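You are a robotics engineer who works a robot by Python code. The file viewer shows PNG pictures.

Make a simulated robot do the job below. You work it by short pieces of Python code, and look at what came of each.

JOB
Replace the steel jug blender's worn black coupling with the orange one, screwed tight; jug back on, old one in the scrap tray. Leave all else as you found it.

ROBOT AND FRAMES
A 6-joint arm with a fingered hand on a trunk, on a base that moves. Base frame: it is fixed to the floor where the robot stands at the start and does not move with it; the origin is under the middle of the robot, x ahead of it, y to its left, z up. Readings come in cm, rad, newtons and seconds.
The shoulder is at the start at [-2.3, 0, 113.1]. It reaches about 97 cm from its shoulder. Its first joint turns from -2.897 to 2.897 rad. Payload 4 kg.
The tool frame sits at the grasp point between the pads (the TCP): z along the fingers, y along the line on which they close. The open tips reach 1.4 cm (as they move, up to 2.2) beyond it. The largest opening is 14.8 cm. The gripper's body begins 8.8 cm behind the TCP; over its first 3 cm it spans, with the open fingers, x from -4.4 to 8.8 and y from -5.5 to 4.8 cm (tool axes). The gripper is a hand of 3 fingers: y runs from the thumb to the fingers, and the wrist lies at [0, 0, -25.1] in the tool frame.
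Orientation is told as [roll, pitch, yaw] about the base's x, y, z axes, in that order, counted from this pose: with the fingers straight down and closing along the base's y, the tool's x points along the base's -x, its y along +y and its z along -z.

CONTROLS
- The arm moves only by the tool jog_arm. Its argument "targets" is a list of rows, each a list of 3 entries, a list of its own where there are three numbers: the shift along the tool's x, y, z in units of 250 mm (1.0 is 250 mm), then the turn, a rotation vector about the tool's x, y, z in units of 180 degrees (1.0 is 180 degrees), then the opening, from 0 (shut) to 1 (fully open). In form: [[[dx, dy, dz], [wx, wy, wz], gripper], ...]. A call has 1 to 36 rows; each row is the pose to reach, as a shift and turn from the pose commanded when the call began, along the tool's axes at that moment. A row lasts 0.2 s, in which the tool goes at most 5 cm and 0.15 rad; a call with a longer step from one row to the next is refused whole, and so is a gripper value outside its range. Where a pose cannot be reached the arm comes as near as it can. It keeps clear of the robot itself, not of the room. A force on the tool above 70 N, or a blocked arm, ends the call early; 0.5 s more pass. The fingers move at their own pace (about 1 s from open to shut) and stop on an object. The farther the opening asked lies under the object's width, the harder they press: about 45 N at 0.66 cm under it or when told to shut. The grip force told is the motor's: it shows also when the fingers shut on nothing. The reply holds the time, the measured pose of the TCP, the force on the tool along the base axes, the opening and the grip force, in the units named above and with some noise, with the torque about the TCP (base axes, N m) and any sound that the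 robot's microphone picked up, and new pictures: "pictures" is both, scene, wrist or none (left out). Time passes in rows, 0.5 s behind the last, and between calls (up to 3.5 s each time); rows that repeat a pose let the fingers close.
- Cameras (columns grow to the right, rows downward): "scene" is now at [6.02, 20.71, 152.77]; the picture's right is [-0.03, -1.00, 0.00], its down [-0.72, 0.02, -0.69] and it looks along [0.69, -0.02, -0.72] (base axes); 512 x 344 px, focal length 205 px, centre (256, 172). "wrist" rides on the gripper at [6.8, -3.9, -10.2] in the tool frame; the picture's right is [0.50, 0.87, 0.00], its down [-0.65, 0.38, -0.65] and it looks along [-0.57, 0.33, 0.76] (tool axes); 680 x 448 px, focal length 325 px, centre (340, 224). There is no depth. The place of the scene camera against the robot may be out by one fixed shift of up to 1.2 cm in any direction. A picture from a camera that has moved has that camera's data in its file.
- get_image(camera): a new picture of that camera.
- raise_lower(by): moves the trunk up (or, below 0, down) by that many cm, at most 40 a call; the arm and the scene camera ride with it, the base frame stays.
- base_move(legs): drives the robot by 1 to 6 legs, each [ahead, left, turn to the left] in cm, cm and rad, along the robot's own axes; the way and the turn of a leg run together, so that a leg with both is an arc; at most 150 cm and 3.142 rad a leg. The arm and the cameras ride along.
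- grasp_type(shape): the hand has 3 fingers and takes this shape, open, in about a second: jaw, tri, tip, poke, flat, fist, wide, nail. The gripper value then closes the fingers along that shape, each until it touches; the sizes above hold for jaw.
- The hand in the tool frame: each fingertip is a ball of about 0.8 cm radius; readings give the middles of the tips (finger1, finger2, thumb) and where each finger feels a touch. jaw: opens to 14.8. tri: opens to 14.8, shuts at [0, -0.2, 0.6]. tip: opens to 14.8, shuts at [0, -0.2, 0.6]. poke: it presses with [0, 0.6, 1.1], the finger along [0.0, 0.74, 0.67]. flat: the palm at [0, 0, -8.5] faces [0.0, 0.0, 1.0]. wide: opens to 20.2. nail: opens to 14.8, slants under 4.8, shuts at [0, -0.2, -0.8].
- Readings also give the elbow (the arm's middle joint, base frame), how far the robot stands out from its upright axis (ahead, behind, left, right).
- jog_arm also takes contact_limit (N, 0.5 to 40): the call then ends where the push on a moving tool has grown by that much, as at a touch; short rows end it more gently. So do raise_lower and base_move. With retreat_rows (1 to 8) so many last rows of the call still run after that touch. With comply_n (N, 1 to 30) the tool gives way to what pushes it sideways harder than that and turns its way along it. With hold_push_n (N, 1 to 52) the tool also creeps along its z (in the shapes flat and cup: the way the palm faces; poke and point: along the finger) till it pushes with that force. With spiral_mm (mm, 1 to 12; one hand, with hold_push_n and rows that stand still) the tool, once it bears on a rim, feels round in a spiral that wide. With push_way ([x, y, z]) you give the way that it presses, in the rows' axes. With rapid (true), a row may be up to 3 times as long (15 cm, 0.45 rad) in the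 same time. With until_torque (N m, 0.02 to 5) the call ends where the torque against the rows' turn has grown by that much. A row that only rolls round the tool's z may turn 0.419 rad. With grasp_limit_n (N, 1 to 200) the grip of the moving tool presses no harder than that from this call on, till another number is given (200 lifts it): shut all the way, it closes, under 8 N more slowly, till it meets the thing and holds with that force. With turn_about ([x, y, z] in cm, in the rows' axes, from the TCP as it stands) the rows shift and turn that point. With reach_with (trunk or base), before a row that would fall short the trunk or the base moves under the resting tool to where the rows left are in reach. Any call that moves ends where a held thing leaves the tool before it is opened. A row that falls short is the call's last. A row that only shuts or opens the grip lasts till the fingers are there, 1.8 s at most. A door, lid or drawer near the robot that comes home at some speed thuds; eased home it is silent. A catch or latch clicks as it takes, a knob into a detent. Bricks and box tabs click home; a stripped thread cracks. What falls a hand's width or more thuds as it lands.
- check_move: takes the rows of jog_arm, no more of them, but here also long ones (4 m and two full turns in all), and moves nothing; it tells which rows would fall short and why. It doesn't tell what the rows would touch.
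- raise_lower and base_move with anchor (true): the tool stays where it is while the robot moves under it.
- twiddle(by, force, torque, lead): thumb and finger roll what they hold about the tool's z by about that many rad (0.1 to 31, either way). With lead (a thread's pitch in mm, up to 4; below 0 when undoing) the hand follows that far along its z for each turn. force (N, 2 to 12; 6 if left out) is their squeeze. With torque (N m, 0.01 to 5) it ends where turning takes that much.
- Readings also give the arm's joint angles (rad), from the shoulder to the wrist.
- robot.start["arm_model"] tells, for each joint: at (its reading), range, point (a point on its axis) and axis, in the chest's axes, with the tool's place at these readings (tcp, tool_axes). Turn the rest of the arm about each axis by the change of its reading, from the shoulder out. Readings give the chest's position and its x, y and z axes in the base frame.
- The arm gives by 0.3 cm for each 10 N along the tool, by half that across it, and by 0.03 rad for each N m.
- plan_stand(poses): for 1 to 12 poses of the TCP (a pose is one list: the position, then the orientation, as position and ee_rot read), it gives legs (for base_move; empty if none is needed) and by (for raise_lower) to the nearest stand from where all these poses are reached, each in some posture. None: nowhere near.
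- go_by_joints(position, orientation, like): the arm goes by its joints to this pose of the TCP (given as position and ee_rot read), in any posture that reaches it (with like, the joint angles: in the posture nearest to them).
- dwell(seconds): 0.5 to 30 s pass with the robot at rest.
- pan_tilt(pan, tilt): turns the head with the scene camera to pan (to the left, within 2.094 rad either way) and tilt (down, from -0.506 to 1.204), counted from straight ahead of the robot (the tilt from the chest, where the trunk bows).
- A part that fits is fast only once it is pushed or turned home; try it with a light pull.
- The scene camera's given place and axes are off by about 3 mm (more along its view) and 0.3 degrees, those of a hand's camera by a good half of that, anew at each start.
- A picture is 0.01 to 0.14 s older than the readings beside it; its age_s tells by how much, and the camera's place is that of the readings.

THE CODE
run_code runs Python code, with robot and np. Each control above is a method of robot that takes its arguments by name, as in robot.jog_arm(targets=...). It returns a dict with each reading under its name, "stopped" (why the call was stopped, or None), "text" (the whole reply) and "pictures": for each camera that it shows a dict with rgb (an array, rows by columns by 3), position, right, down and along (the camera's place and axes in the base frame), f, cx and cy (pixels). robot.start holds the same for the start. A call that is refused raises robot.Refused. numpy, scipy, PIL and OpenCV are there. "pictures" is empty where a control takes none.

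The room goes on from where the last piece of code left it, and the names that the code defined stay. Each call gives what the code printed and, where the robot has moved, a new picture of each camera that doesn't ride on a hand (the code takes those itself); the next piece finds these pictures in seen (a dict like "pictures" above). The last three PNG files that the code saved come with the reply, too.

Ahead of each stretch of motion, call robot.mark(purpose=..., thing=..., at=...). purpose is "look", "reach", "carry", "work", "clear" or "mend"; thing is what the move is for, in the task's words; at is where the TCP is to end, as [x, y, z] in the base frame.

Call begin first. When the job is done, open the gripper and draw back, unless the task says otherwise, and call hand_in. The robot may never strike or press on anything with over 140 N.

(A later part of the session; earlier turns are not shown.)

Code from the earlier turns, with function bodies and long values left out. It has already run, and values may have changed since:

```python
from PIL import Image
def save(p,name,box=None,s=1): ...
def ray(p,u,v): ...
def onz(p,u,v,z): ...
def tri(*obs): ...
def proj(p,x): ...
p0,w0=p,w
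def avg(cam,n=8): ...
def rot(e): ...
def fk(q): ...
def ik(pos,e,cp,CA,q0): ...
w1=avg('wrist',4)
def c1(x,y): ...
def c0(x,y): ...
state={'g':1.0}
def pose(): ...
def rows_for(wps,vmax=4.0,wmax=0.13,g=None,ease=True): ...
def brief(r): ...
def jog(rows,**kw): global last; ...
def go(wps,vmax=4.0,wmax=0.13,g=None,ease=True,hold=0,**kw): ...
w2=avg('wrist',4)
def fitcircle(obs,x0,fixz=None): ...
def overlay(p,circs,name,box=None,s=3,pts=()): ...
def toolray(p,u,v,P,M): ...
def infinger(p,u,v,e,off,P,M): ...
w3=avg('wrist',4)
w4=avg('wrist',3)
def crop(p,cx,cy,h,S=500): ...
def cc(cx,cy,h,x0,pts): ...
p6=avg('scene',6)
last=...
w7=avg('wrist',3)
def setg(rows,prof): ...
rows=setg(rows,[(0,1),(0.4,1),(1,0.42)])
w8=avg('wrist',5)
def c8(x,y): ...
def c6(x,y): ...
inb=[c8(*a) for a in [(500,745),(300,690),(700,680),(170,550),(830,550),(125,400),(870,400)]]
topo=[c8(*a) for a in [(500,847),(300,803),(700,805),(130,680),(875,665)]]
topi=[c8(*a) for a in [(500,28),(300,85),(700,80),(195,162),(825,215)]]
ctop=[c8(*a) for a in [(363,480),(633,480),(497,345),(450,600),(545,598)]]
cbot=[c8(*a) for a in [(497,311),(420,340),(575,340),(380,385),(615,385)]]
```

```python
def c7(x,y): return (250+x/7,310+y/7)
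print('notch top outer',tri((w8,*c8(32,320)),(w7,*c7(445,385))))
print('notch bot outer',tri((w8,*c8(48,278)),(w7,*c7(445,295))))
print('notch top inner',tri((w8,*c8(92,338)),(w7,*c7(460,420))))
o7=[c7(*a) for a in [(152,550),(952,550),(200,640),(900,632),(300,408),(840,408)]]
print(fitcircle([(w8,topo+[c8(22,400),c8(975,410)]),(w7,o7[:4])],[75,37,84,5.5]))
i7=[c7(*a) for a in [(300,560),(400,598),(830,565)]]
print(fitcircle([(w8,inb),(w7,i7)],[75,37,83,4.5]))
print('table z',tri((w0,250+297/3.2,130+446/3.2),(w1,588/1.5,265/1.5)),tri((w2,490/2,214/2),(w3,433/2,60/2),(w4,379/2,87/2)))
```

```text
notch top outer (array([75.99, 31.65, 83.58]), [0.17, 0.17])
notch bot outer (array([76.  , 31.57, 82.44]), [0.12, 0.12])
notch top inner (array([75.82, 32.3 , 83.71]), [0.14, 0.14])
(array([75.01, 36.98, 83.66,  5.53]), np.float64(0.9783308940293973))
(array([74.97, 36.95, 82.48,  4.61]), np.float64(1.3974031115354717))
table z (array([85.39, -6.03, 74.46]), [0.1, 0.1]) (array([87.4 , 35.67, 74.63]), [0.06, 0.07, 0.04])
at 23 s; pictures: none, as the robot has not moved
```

```python
robot.mark(purpose='reach',thing='worn black coupling',at=[75.05,36.98,84.35])
rows=rows_for([([75.05,36.98,86.3],[0,0,0])],vmax=2.2)
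rows=setg(rows,[(0,0.42),(0.8,0.29),(1,0.29)])
r=jog(rows)
r=go([([75.05,36.98,84.35],[0,0,0])],vmax=0.5,ease=False,contact_limit=5)
w9=avg('wrist',5); save(w9,'w.png',(190,90,490,340),4)
```

```text
time: 24.6
position: [75.15, 37.0, 86.14]
ee_rot: [0.004, -0.002, -0.002]
force: [-0.1, 0.1, -0.5]
wrist_torque: [-0.02, -0.01, 0.0]
finger_gap: 4.24
finger_force: 0.0
fingertips: [[2.48, 1.39, 0.43], [-2.42, 1.34, 0.5], [-0.06, -2.85, 0.64]]
joint angles: [-0.565, 0.82, 0.0, 1.408, -0.093, 0.805, -0.942]
joints allow a turn about the tool's z of: [3.84, -1.92] 
stopped: None
time: 25.9
position: [74.98, 36.85, 84.35]
ee_rot: [-0.002, 0.002, 0.001]
force: [0.5, 0.2, -0.1]
wrist_torque: [0.02, 0.0, 0.0]
finger_gap: 4.3
finger_force: 0.0
fingertips: [[2.49, 1.51, 0.57], [-2.46, 1.53, 0.62], [-0.06, -2.85, 0.64]]
joint angles: [-0.564, 0.853, 0.0, 1.401, -0.096, 0.784, -0.944]
joints allow a turn about the tool's z of: [3.84, -1.92] 
stopped: None
at 26 s; pictures: scene, w.png
```

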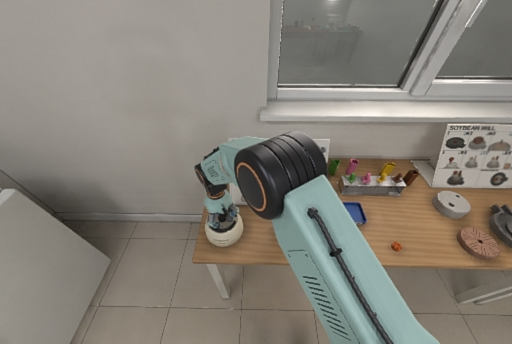

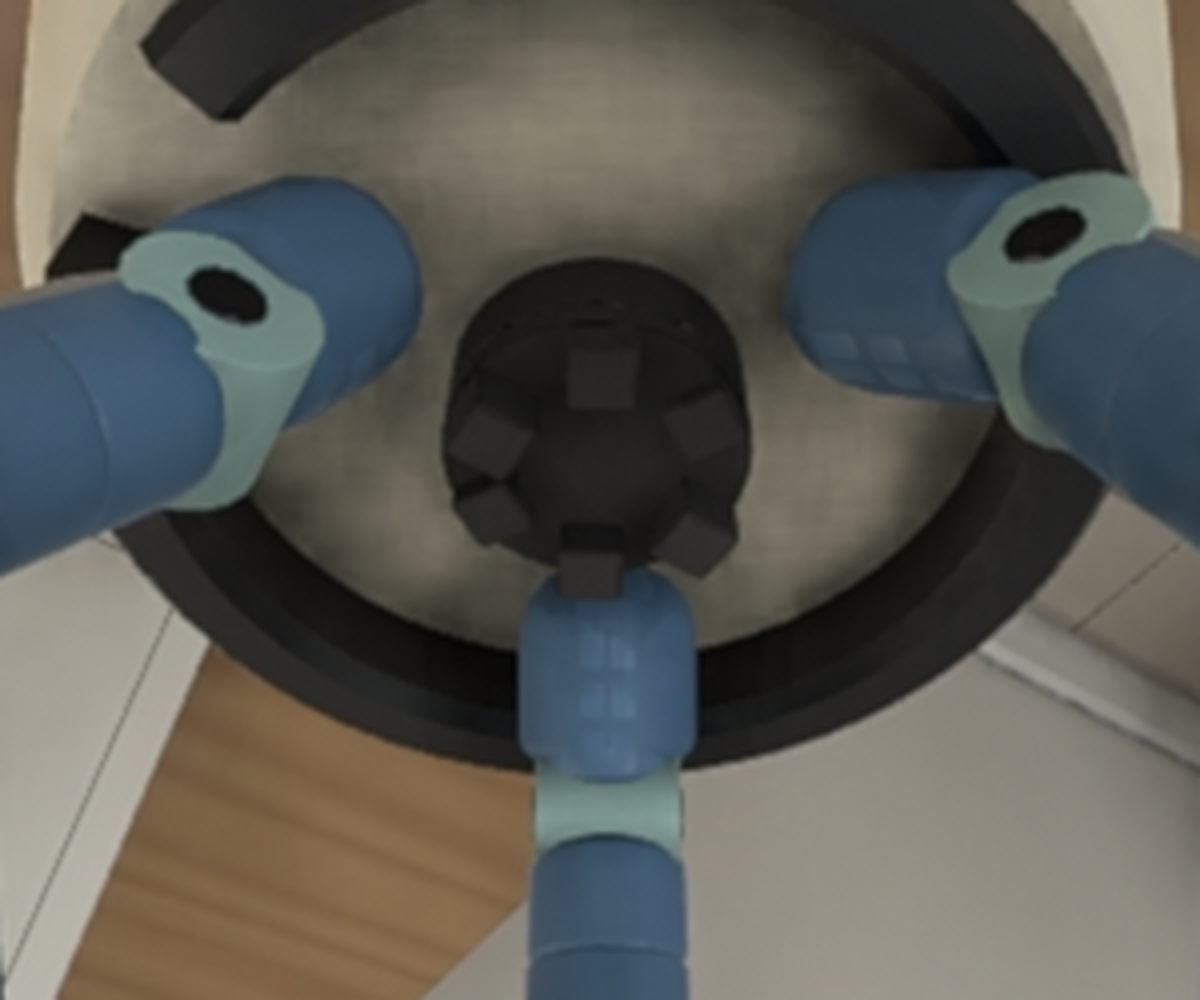

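```python
def c9(x,y): return (190+x/4,90+y/4)
for n,a,b in [('t0',(498,397),(601,378)),('t3',(492,598),(590,574)),('t2',(585,558),(697,543)),('t5',(405,452),(492,440)),('t1',(588,448),(705,424))]:
    print(n,tri((w8,*c8(*a)),(w9,*c9(*b))))
cb9=[c9(*a) for a in [(598,258),(520,277),(680,280),(470,325),(728,330)]]
ct9=[c9(*a) for a in [(444,445),(750,445),(598,323),(540,566),(640,568)]]
print('bot',fitcircle([(w8,cbot),(w9,cb9)],[75,37,83,1.5]))
print('top',fitcircle([(w8,ctop),(w9,ct9)],[75,37,84,1.5]))
P,M=pose(); print(w9['position'], w9['position']-M@[6.8,-3.9,-10.2])
```

```text
t0 (array([74.06, 36.42, 84.46]), [0.0, 0.0])
t3 (array([76.14, 37.5 , 84.61]), [0.02, 0.02])
t2 (array([75.07, 38.13, 84.82]), [0.01, 0.01])
t5 (array([74.98, 35.76, 84.8 ]), [0.0, 0.0])
t1 (array([74.12, 37.62, 84.28]), [0.01, 0.01])
bot (array([75.18, 37.03, 82.69,  1.57]), np.float64(0.23514595416671374))
top (array([75.01, 36.92, 84.28,  1.55]), np.float64(0.4318700219301494))
[68.18 33.   94.69] [74.96 36.89 84.47]
at 26 s; pictures: none, as the robot has not moved
```

```python
robot.mark(purpose='work',thing='worn black coupling',at=[75.0,36.9,84.4])
r=robot.twiddle(by=-2.0,force=9,lead=-1.0); last=r; brief(r)
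w10=avg('wrist',5); save(w10,'w.png',(190,90,490,340),4)
```

```text
time: 49.4
position: [75.16, 36.89, 84.32]
ee_rot: [-0.001, -0.003, -0.107]
force: [-0.6, -0.5, 0.4]
mean force: [-0.08, 0.14, -0.19]
wrist_torque: [0.02, 0.0, -0.02]
finger_gap: 3.82
finger_force: 0.0
fingertips: [[2.3, 1.39, 0.64], [-2.27, 1.36, 0.59], [-0.01, -2.72, 0.62]]
joint angles: [-0.562, 0.855, 0.0, 1.403, -0.098, 0.778, -0.836]
fingers rolled: -1.99
strokes: 3 
stopped: None
at 49 s; pictures: scene, w.png
```

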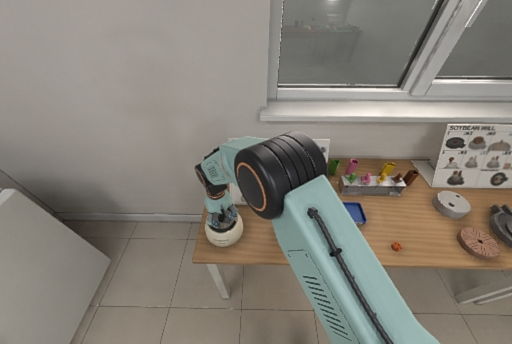

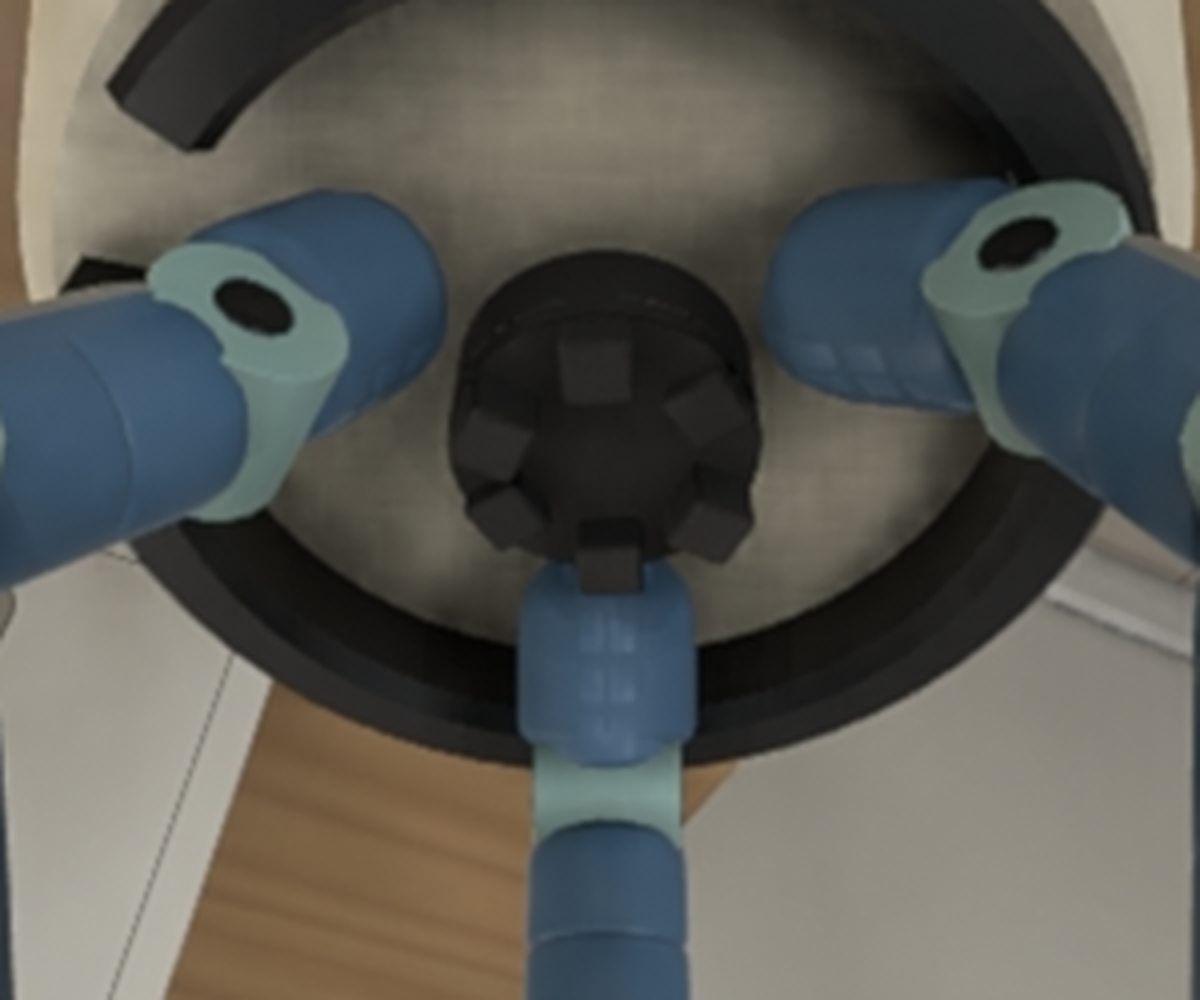

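```python
robot.mark(purpose='work',thing='worn black coupling',at=[75.1,36.9,84.35])
r=jog([[[0,0,0],[0,0,0],0.1]]*2,grasp_limit_n=35)
rows=[[[0,0,0],[0,0,-a/np.pi],0.1] for a in np.arange(0.04,0.81,0.04)]
r=jog(rows,until_torque=0.3)
w11=avg('wrist',5); save(w11,'w.png',(190,90,490,340),4)
```

```text
time: 50.5
position: [75.05, 36.9, 84.05]
ee_rot: [-0.006, 0.0, -0.107]
force: [-2.7, -0.9, -3.2]
mean force: [-0.73, 0.04, -0.63]
wrist_torque: [-0.09, 0.01, -0.14]
finger_gap: 3.04
finger_force: 35.2
fingertips: [[1.53, 1.04, 0.43], [-1.8, 1.04, 0.42], [0.0, -1.91, 0.41]]
touch: [[1.3, 0.89, 0.26], [-1.45, 0.77, 0.27], [-0.16, -1.49, 0.26]]
joint angles: [-0.564, 0.86, 0.0, 1.401, -0.101, 0.777, -0.831]
joints allow a turn about the tool's z of: [3.84, -2.094] 
stopped: None
time: 55.7
position: [75.47, 36.45, 84.96]
ee_rot: [-0.005, -0.009, 0.632]
force: [1.2, -7.8, 3.0]
wrist_torque: [-0.05, 0.02, 0.1]
finger_gap: 1.25
finger_force: 10.2
fingertips: [[1.09, -0.49, 0.1], [-0.54, 0.35, 0.21], [0.01, -1.04, 0.45]]
touch: [[1.19, -0.06, 0.3], -, -]
joint angles: [-0.557, 0.845, 0.0, 1.405, -0.099, 0.78, -1.58]
joints allow a turn about the tool's z of: [4.538, -1.396]
stopped in row 20: the held thing left the tool; the commanded pose is now the measured one 
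stopped: stopped in row 20: the held thing left the tool; the commanded pose is now the measured one
at 56 s; pictures: scene, w.png
```

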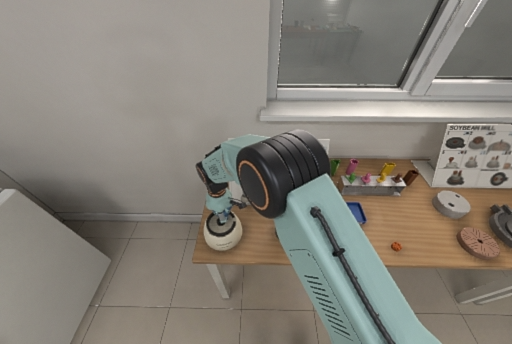

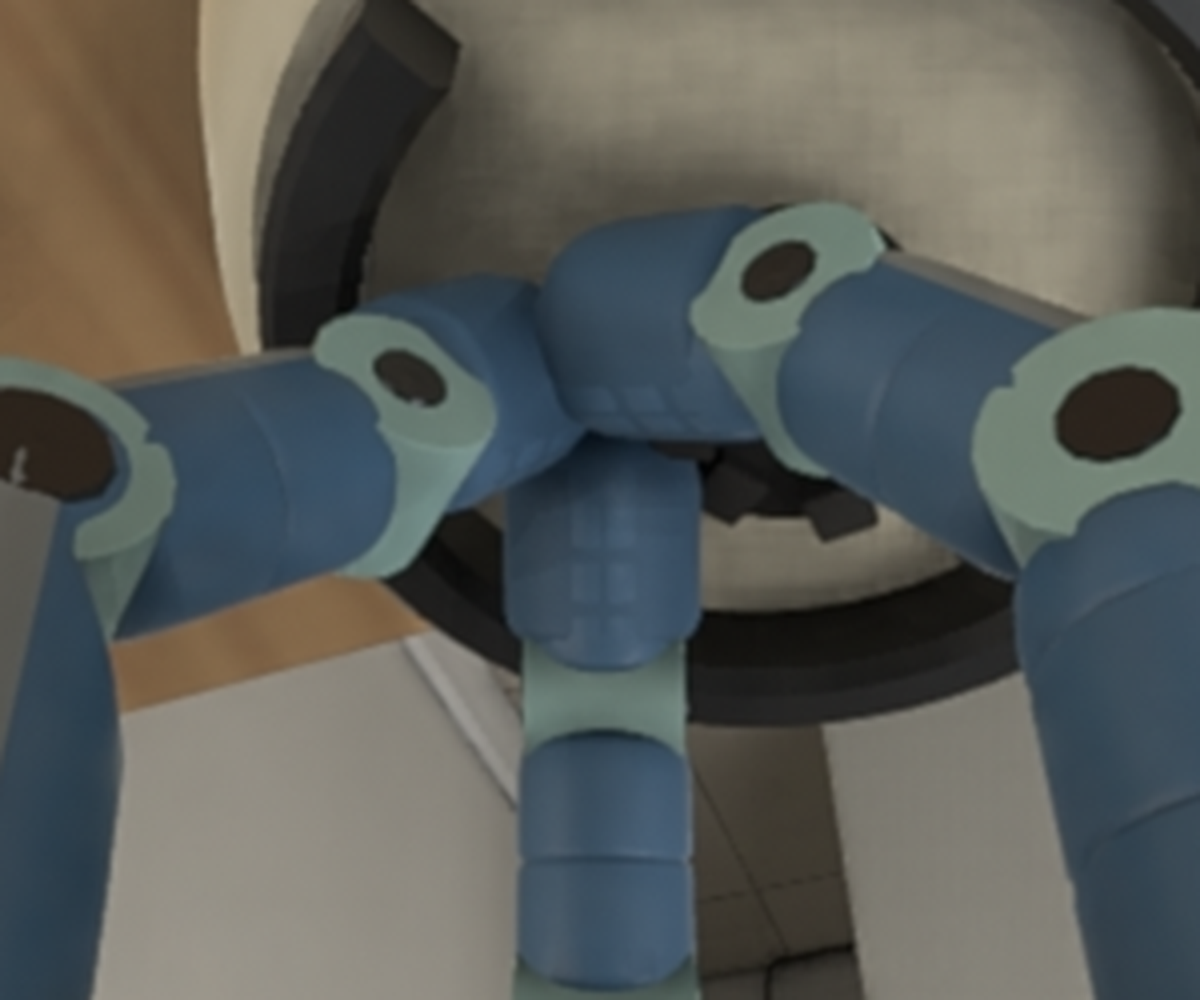

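```python
robot.mark(purpose='mend',thing='worn black coupling',at=[75.4,36.5,87.5])
rows=[[[0,0,-d/25],[0,0,0],g] for d,g in ((0.6,0.1),(1.4,0.1),(2.1,0.2),(2.5,0.3),(2.5,0.34))]
r=jog(rows)
w12=avg('wrist',5); save(w12,'w.png',(190,50,490,300),4)
p12=avg('scene',8)
A=Image.fromarray(p6['rgb']).crop((190,190,260,270)).resize((700,800),Image.LANCZOS)
B=Image.fromarray(p12['rgb']).crop((190,190,260,270)).resize((700,800),Image.LANCZOS)
C=Image.new('RGB',(1400,800));C.paste(A,(0,0));C.paste(B,(700,0));C.save('a.png')
```

```text
time: 57.2
position: [75.39, 36.68, 87.2]
ee_rot: [0.0, -0.009, 0.626]
force: [-0.3, 0.0, -0.6]
wrist_torque: [0.03, -0.02, 0.01]
finger_gap: 5.08
finger_force: 0.0
fingertips: [[2.9, 1.72, 0.61], [-2.83, 1.7, 0.66], [-0.03, -3.25, 0.62]]
joint angles: [-0.56, 0.803, 0.0, 1.408, -0.094, 0.815, -1.578]
joints allow a turn about the tool's z of: [4.538, -1.396] 
stopped: None
at 57 s; pictures: scene, w.png, a.png
```

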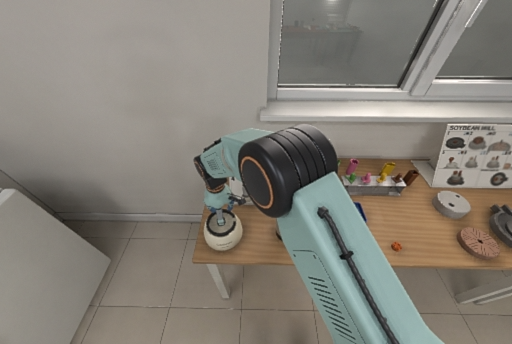

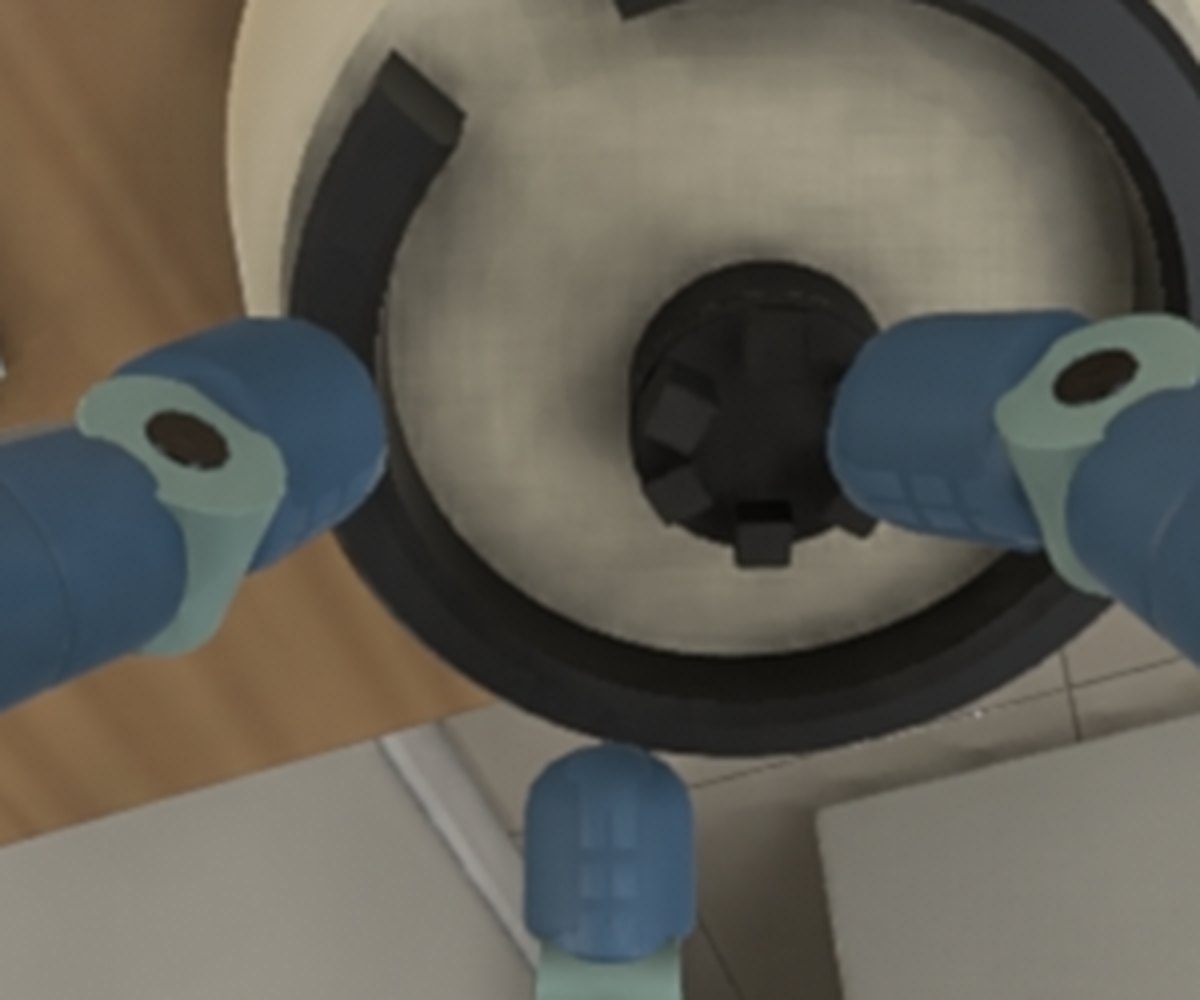

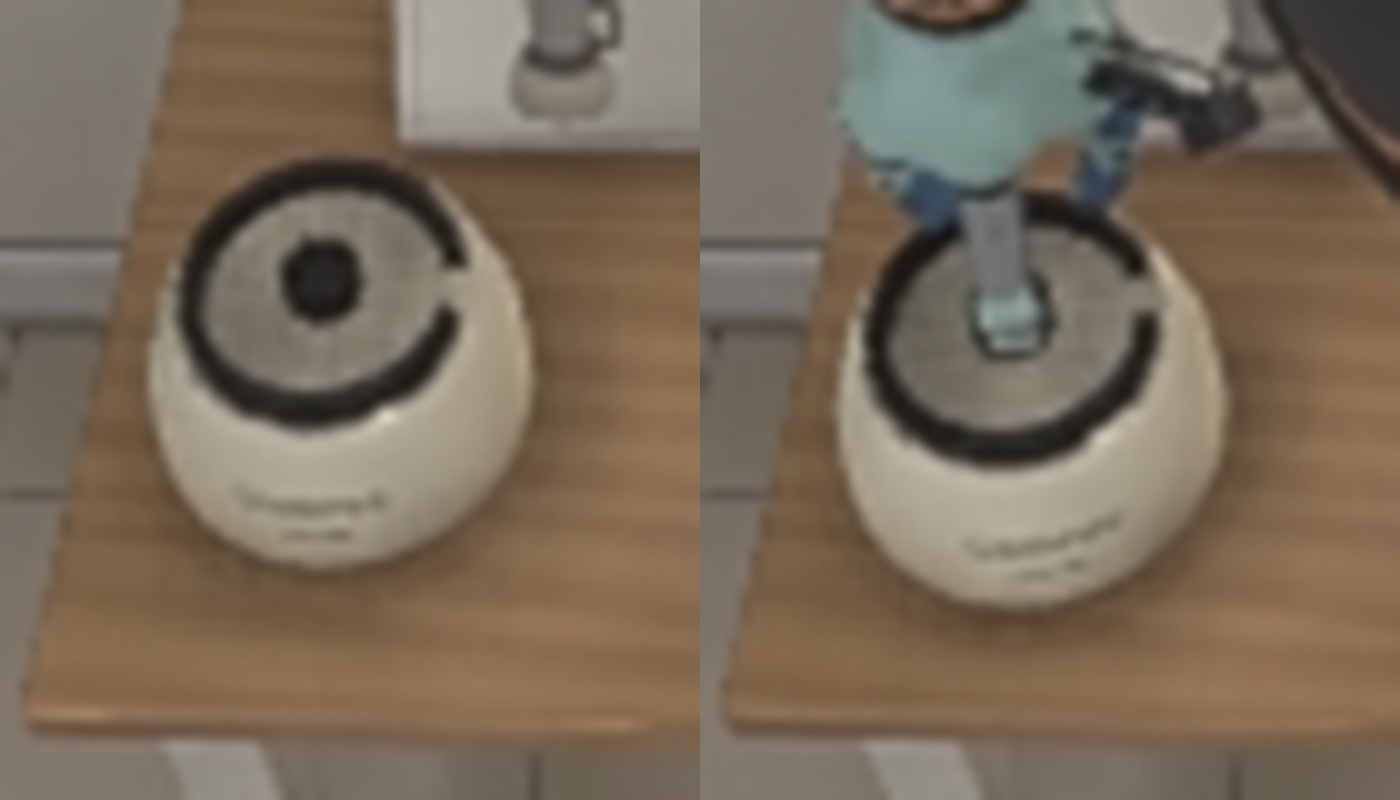

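```python
def c12(x,y): return (190+x/4,50+y/4)
inb12=[c12(*a) for a in [(735,656),(560,610),(900,620),(450,505),(390,350),(1135,280)]]
cb12=[c12(*a) for a in [(765,260),(700,277),(830,278),(650,330),(870,320)]]
f1=fitcircle([(w12,inb12)],[74,37,82.6,4.5],82.55); f2=fitcircle([(w12,cb12)],[74,37,82.6,1.5],82.75); print(f1,f2)
ax=(f1[0][:2]+f2[0][:2])/2
def ang(q,ax): return round(float(np.degrees(np.arctan2(q[1]-ax[1],q[0]-ax[0]))),1), round(float(np.hypot(q[0]-ax[0],q[1]-ax[1])),2)
print('notch now',ang(onz(w12,*c12(395,50),82.55),ax),ang(onz(w12,*c12(467,115),82.55),ax))
print('notch before',ang(onz(w8,*c8(48,278),82.55),[75.07,36.96]),ang(onz(w8,*c8(128,303),82.55),[75.07,36.96]))
for a in [(762,543),(678,418),(678,497),(777,352)]:
    print(a,[ang(onz(w12,*c12(*a),z),ax) for z in (84.3,84.6,84.8)])
im=Image.fromarray(w12['rgb']).crop((335,105,425,200)).point(lambda v:min(255,v*3)).resize((720,760),Image.BICUBIC)
im2=Image.fromarray(w8['rgb']).crop((305,85,375,159)).point(lambda v:min(255,v*3)).resize((720,760),Image.BICUBIC)
C=Image.new('RGB',(1440,760));C.paste(im2,(0,0));C.paste(im,(720,0));C.save('a.png')
```

```text
(array([73.54, 37.34, 82.55,  4.52]), np.float64(0.7636419112398901)) (array([73.56, 37.27, 82.75,  1.47]), np.float64(0.15489687653091427))
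notch now (-65.9, 5.53) (-65.7, 4.56)
notch before (-79.4, 5.47) (-79.6, 4.54)
(762, 543) [(66.3, 1.37), (64.3, 1.17), (62.4, 1.03)]
(678, 418) [(-40.5, 1.12), (-48.0, 1.19), (-52.4, 1.25)]
(678, 497) [(11.0, 1.26), (2.8, 1.18), (-3.2, 1.14)]
(777, 352) [(-112.4, 1.12), (-110.7, 1.27), (-109.8, 1.37)]
at 57 s; pictures: a.png
```

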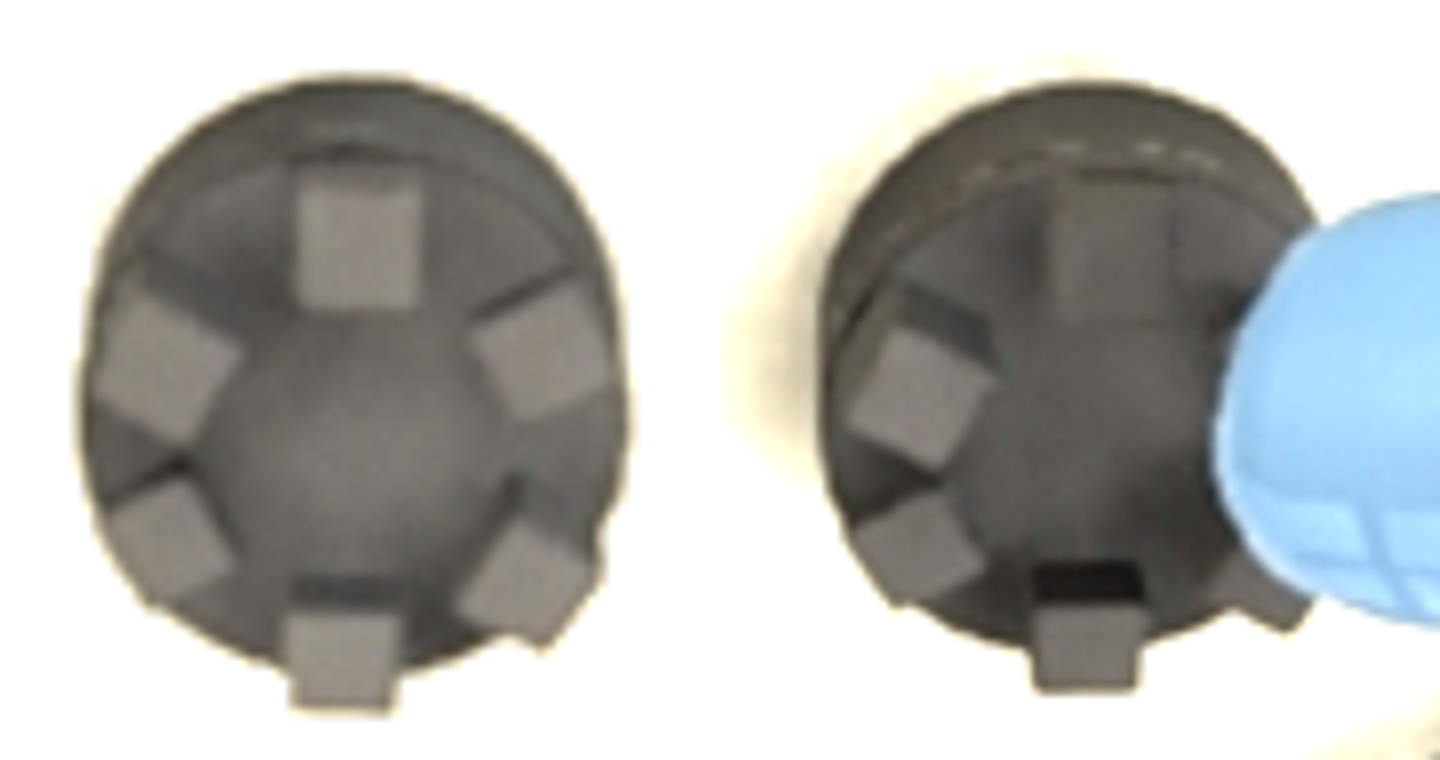

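```python
robot.mark(purpose='reach',thing='worn black coupling',at=[73.55,37.3,84.3])
rows=rows_for([([73.55,37.3,86.4],[0,0,0.3])],vmax=1.2,wmax=0.12)
rows=setg(rows,[(0,0.34),(1,0.29)])
r=jog(rows)
r=go([([73.55,37.3,84.3],[0,0,0.3])],vmax=0.5,ease=False,contact_limit=5)
w13=avg('wrist',5); save(w13,'w.png',(190,90,490,340),4)
overlay(w13,[(73.55,37.3,82.75,1.55),(73.55,37.3,84.2,1.55),(73.55,37.3,82.55,4.52)],'w.png',(190,90,490,340),4)
```

```text
time: 58.8
position: [73.43, 37.37, 86.33]
ee_rot: [-0.004, -0.002, 0.297]
force: [0.3, 1.0, -0.2]
wrist_torque: [0.03, 0.02, 0.04]
finger_gap: 4.29
finger_force: 0.1
fingertips: [[2.56, 1.55, 0.58], [-2.61, 1.55, 0.68], [0.04, -2.96, 0.59]]
joint angles: [-0.586, 0.796, 0.0, 1.457, -0.106, 0.784, -1.21]
joints allow a turn about the tool's z of: [4.189, -1.745] 
stopped: None
time: 60.1
position: [73.61, 37.18, 84.31]
ee_rot: [-0.004, 0.0, 0.297]
force: [0.8, -0.2, 0.3]
wrist_torque: [-0.03, -0.01, -0.01]
finger_gap: 4.29
finger_force: 0.0
fingertips: [[2.56, 1.55, 0.58], [-2.61, 1.55, 0.68], [0.04, -2.96, 0.59]]
joint angles: [-0.583, 0.836, 0.0, 1.45, -0.108, 0.754, -1.21]
joints allow a turn about the tool's z of: [4.189, -1.745] 
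stopped: None
at 60 s; pictures: scene, w.png
```

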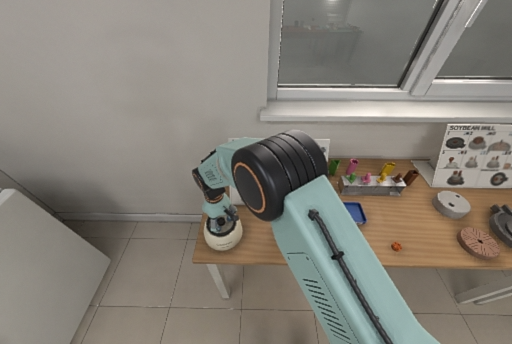

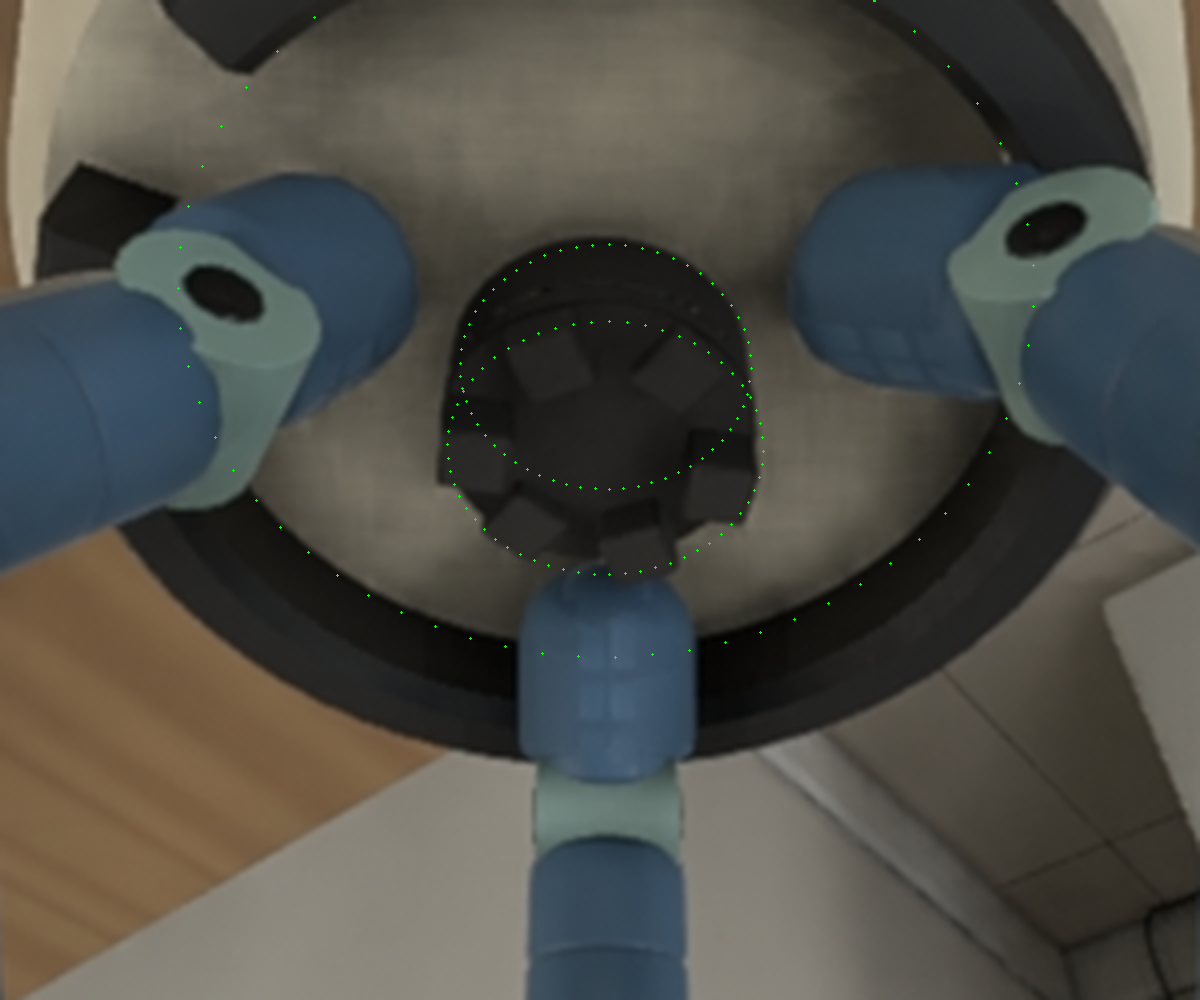

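```python
robot.mark(purpose='work',thing='worn black coupling',at=[73.55,37.25,84.35])
r=robot.twiddle(by=-2.1,force=10,lead=-1.0); last=r; brief(r)
w14=avg('wrist',5)
def pair(a,b,box=(270,120,410,260),gain=2.0,name='a.png'):
    C=Image.new('RGB',(1400,700))
    for i,q in enumerate((a,b)):
        C.paste(Image.fromarray(q['rgb']).crop(box).point(lambda v:min(255,v*gain)).resize((700,700),Image.BICUBIC),(700*i,0))
    C.save(name)
pair(w13,w14); save(w14,'w.png',s=1.5)
```

```text
time: 77.2
position: [73.66, 37.16, 84.05]
ee_rot: [0.003, 0.004, 1.345]
force: [0.1, -0.6, -0.2]
mean force: [0.04, 0.08, 0.06]
wrist_torque: [0.0, 0.0, 0.0]
finger_gap: 3.63
finger_force: 0.0
fingertips: [[2.36, 1.24, 0.6], [-2.27, 1.28, 0.57], [-0.01, -2.6, 0.51]]
joint angles: [-0.579, 0.841, 0.0, 1.443, -0.101, 0.759, -2.267]
fingers rolled: -2.094
strokes: 2 
stopped: None
at 77 s; pictures: scene, a.png, w.png
```

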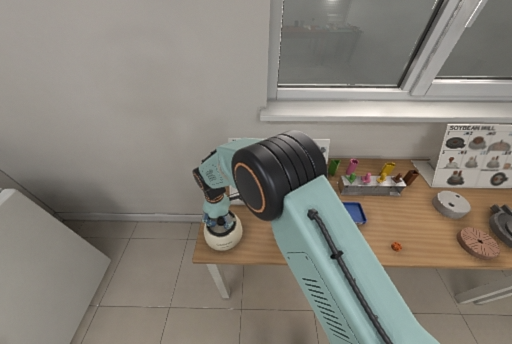

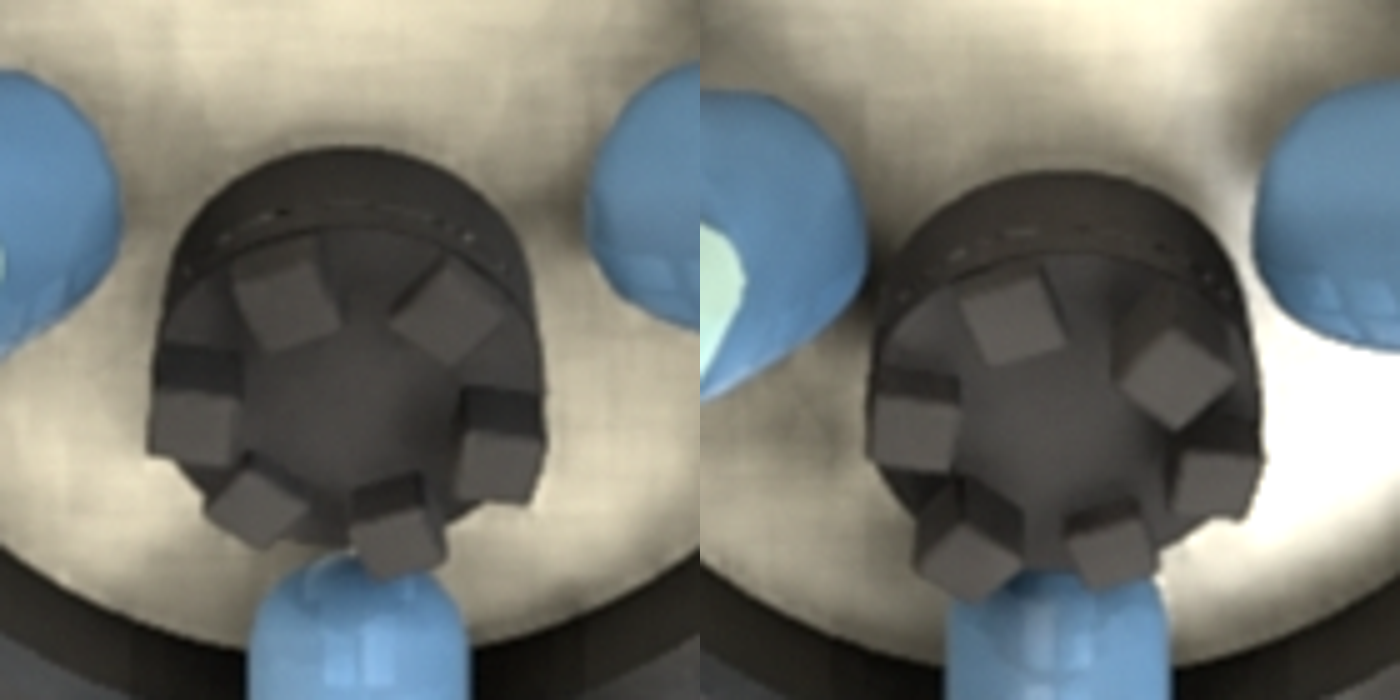

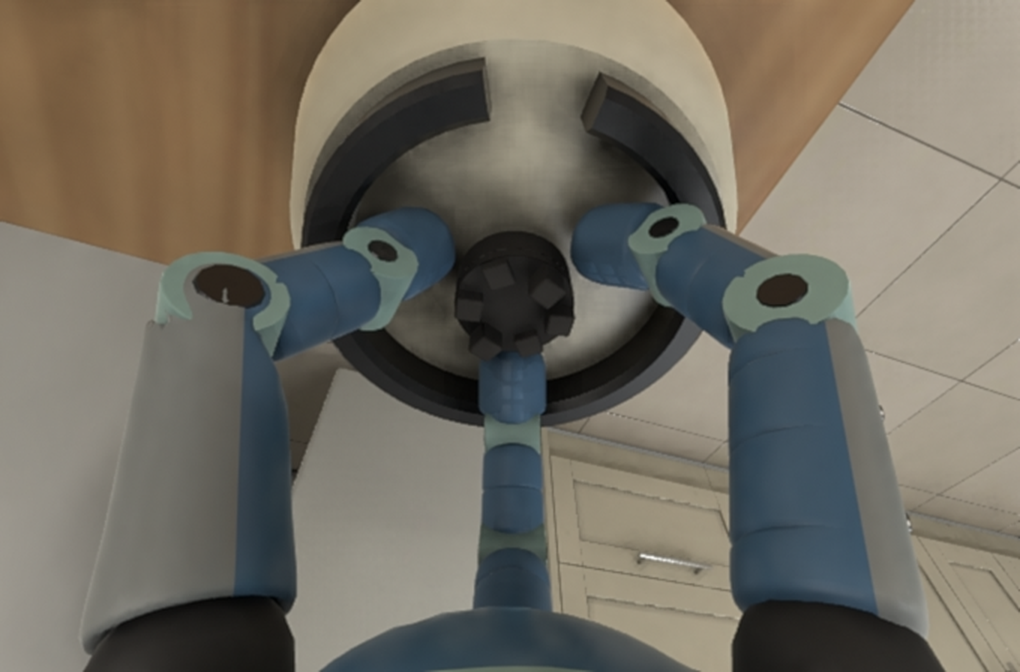

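```python
r=robot.twiddle(by=-15.7,force=9,lead=-1.5); last=r; brief(r)
w15=avg('wrist',5); pair(w14,w15); save(w15,'w.png',s=1.5)
```

```text
time: 148.5
position: [73.57, 37.24, 84.25]
ee_rot: [-0.004, 0.009, 1.334]
force: [0.4, 0.0, 0.0]
mean force: [-0.05, 0.07, -0.05]
wrist_torque: [0.01, 0.01, 0.03]
finger_gap: 3.68
finger_force: 0.1
fingertips: [[2.19, 1.23, 0.6], [-2.24, 1.25, 0.48], [-0.01, -2.6, 0.51]]
joint angles: [-0.583, 0.836, 0.0, 1.449, -0.115, 0.759, -2.241]
fingers rolled: -15.708
strokes: 6 
stopped: None
at 149 s; pictures: scene, a.png, w.png
```

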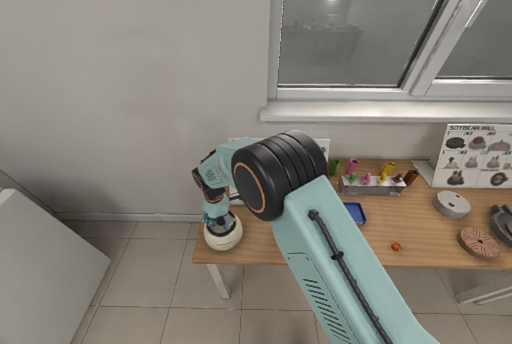

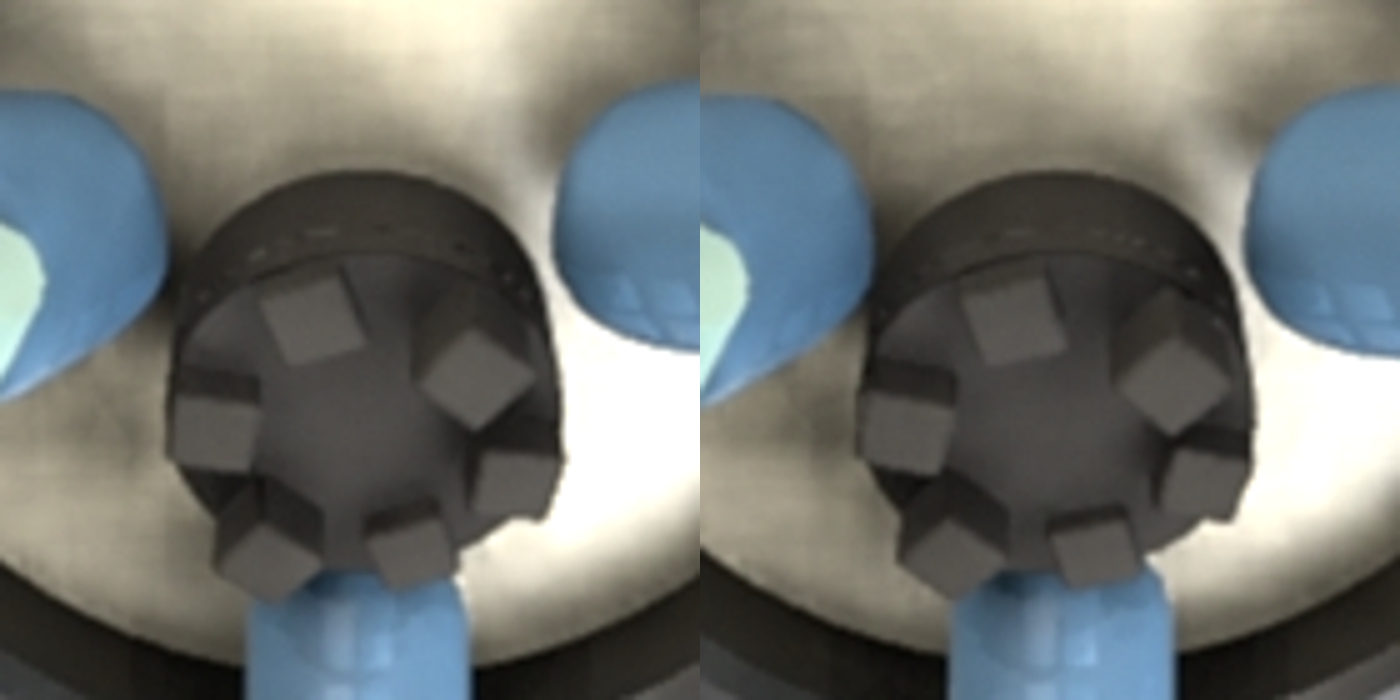

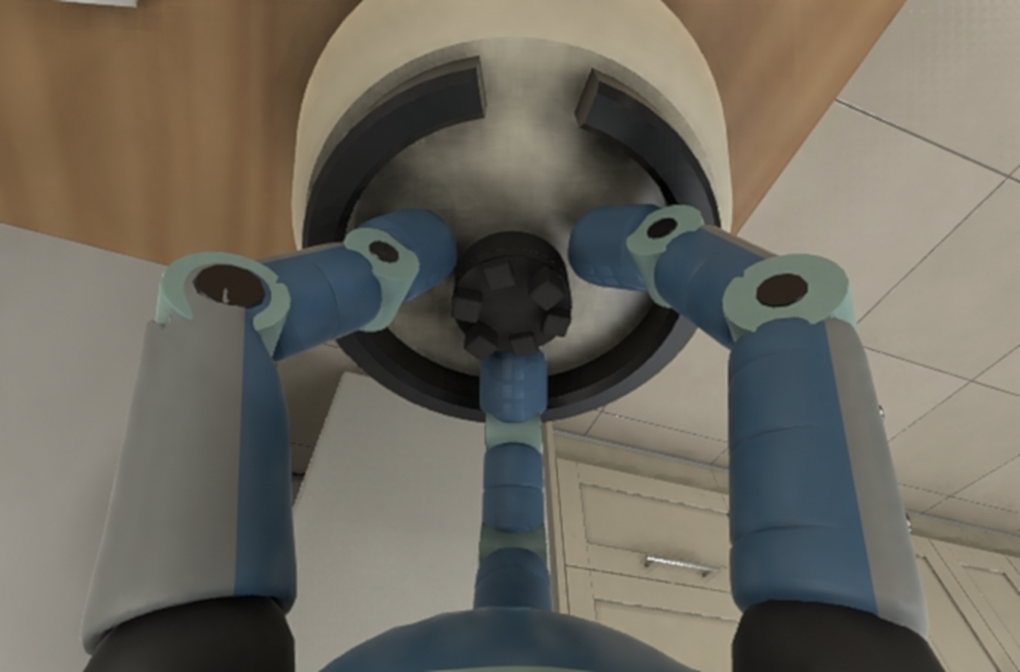

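```python
print(w14['position'],w15['position'],w14['along'],w15['along'])
r=robot.twiddle(by=-19,force=9,lead=-1.0); last=r; brief(r)
w16=avg('wrist',5); pair(w15,w16); save(w16,'w.png',s=1.5); print(w16['position'])
```

```text
[75.91 29.78 94.35] [75.71 29.83 94.64] [-0.2   0.62 -0.76] [-0.18  0.62 -0.76]
time: 191.4
position: [73.63, 37.1, 84.93]
ee_rot: [0.002, 0.003, 1.688]
force: [-1.0, 0.0, -0.7]
wrist_torque: [0.02, 0.01, -0.02]
finger_gap: 2.61
finger_force: 6.3
fingertips: [[1.73, 0.94, 0.6], [-1.84, 1.1, 0.63], [-0.05, -2.07, 0.58]]
touch: [[1.24, 0.71, 0.63], [-1.55, 0.7, 0.64], [-0.01, -1.49, 0.61]]
joint angles: [-0.579, 0.824, 0.0, 1.452, -0.105, 0.766, -2.604]
fingers rolled: -9.774
strokes: 4
stopped: it has come off its thread and is still held 
stopped: it has come off its thread and is still held
[78.19 30.87 95.16]
at 191 s; pictures: scene, a.png, w.png
```

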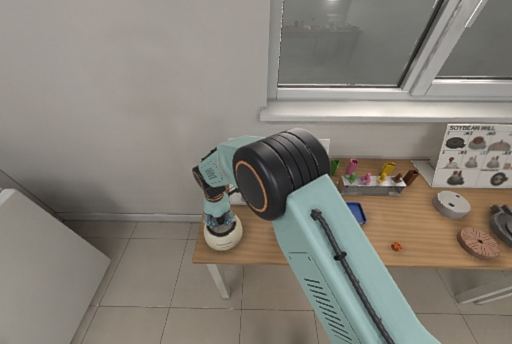

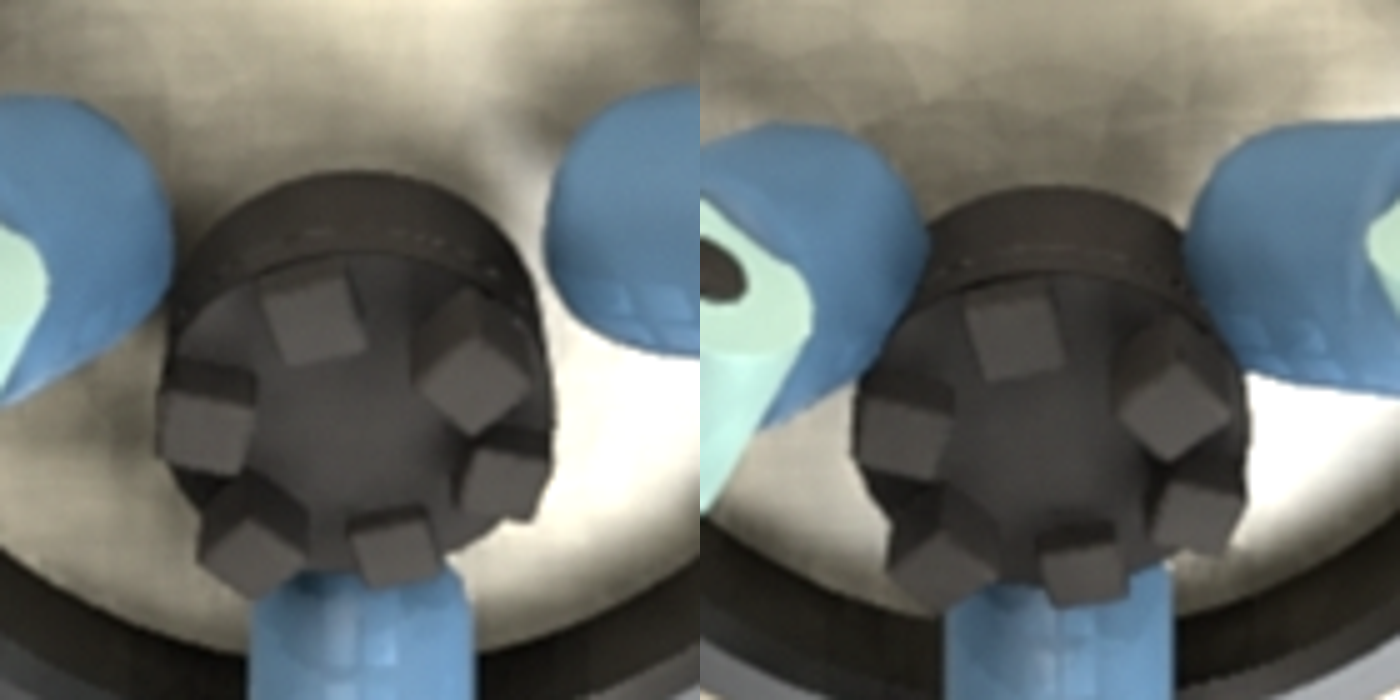

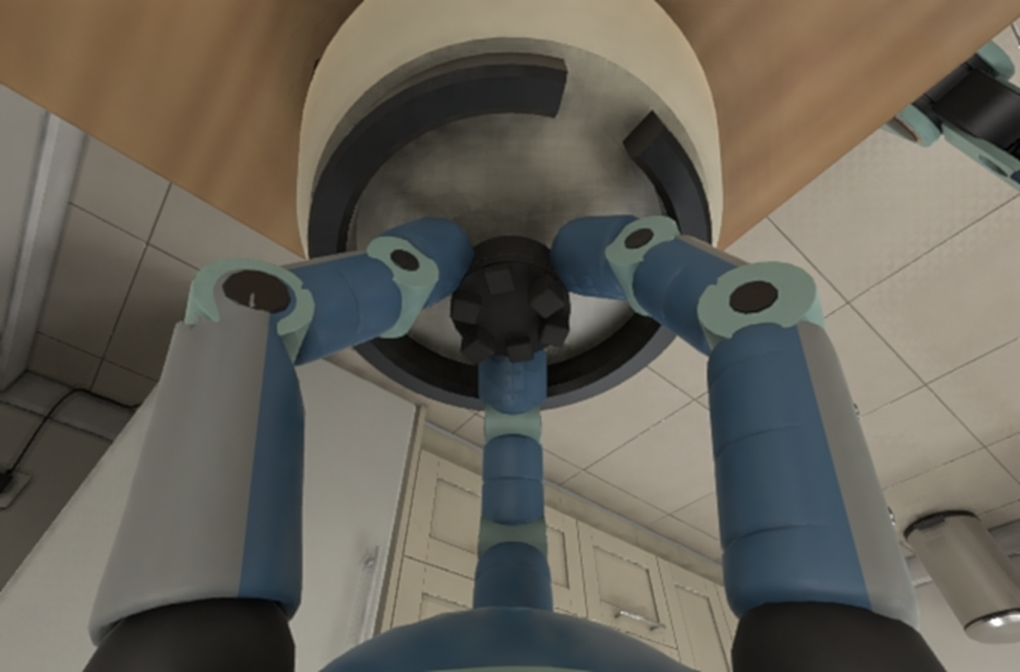

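```python
OFF=(np.array(last['position']),np.array(last['ee_rot']))
robot.mark(purpose='carry',thing='worn black coupling',at=[80,-17.6,76.4])
state['g']=0.0
rows=[[[0,0,-d/25],[0,0,0],0.0] for d in (0.4,1.2,2.4,3.8,5.0,5.6)]
r=jog(rows,grasp_limit_n=9)
w17=avg('wrist',5); save(w17,'w.png',(240,30,440,290),4)
def c1w(x,y): return (x/1.5,y/1.5)
for z in (75.8,76.3): print(z,[onz(w1,*c1w(*a),z) for a in [(519,129),(593,180),(541,248),(470,203)]])
print([tri((w1,*c1w(*a)),(w0,250+b[0]/3.2,130+b[1]/3.2))[0] for a,b in [((519,129),(163,277)),((593,180),(283,348)),((541,248),(210,433)),((470,203),(90,373))]])
```

```text
time: 193.0
position: [73.72, 37.02, 90.6]
ee_rot: [0.002, 0.003, 1.688]
force: [0.7, 0.7, -0.5]
wrist_torque: [0.0, -0.02, 0.01]
finger_gap: 2.61
finger_force: 6.5
fingertips: [[1.73, 0.94, 0.6], [-1.84, 1.1, 0.63], [-0.05, -2.07, 0.58]]
touch: [[1.27, 0.69, 0.68], [-1.49, 0.69, 0.59], [0.01, -1.44, 0.53]]
joint angles: [-0.586, 0.728, 0.0, 1.45, -0.096, 0.864, -2.611]
joints allow a turn about the tool's z of: [5.585, -0.349] 
stopped: None
75.8 [array([ 75.36, -21.98,  75.8 ]), array([ 75.93, -12.56,  75.8 ]), array([ 85.62, -12.9 ,  75.8 ]), array([ 84.76, -22.62,  75.8 ])]
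76.3 [array([ 75.22, -22.07,  76.3 ]), array([ 75.79, -12.74,  76.3 ]), array([ 85.38, -13.08,  76.3 ]), array([ 84.53, -22.7 ,  76.3 ])]
[array([ 75.7 , -21.63,  74.5 ]), array([ 75.8 , -12.67,  76.24]), array([ 85.3 , -13.1 ,  76.48]), array([ 84.77, -22.55,  75.75])]
at 193 s; pictures: scene, w.png
```

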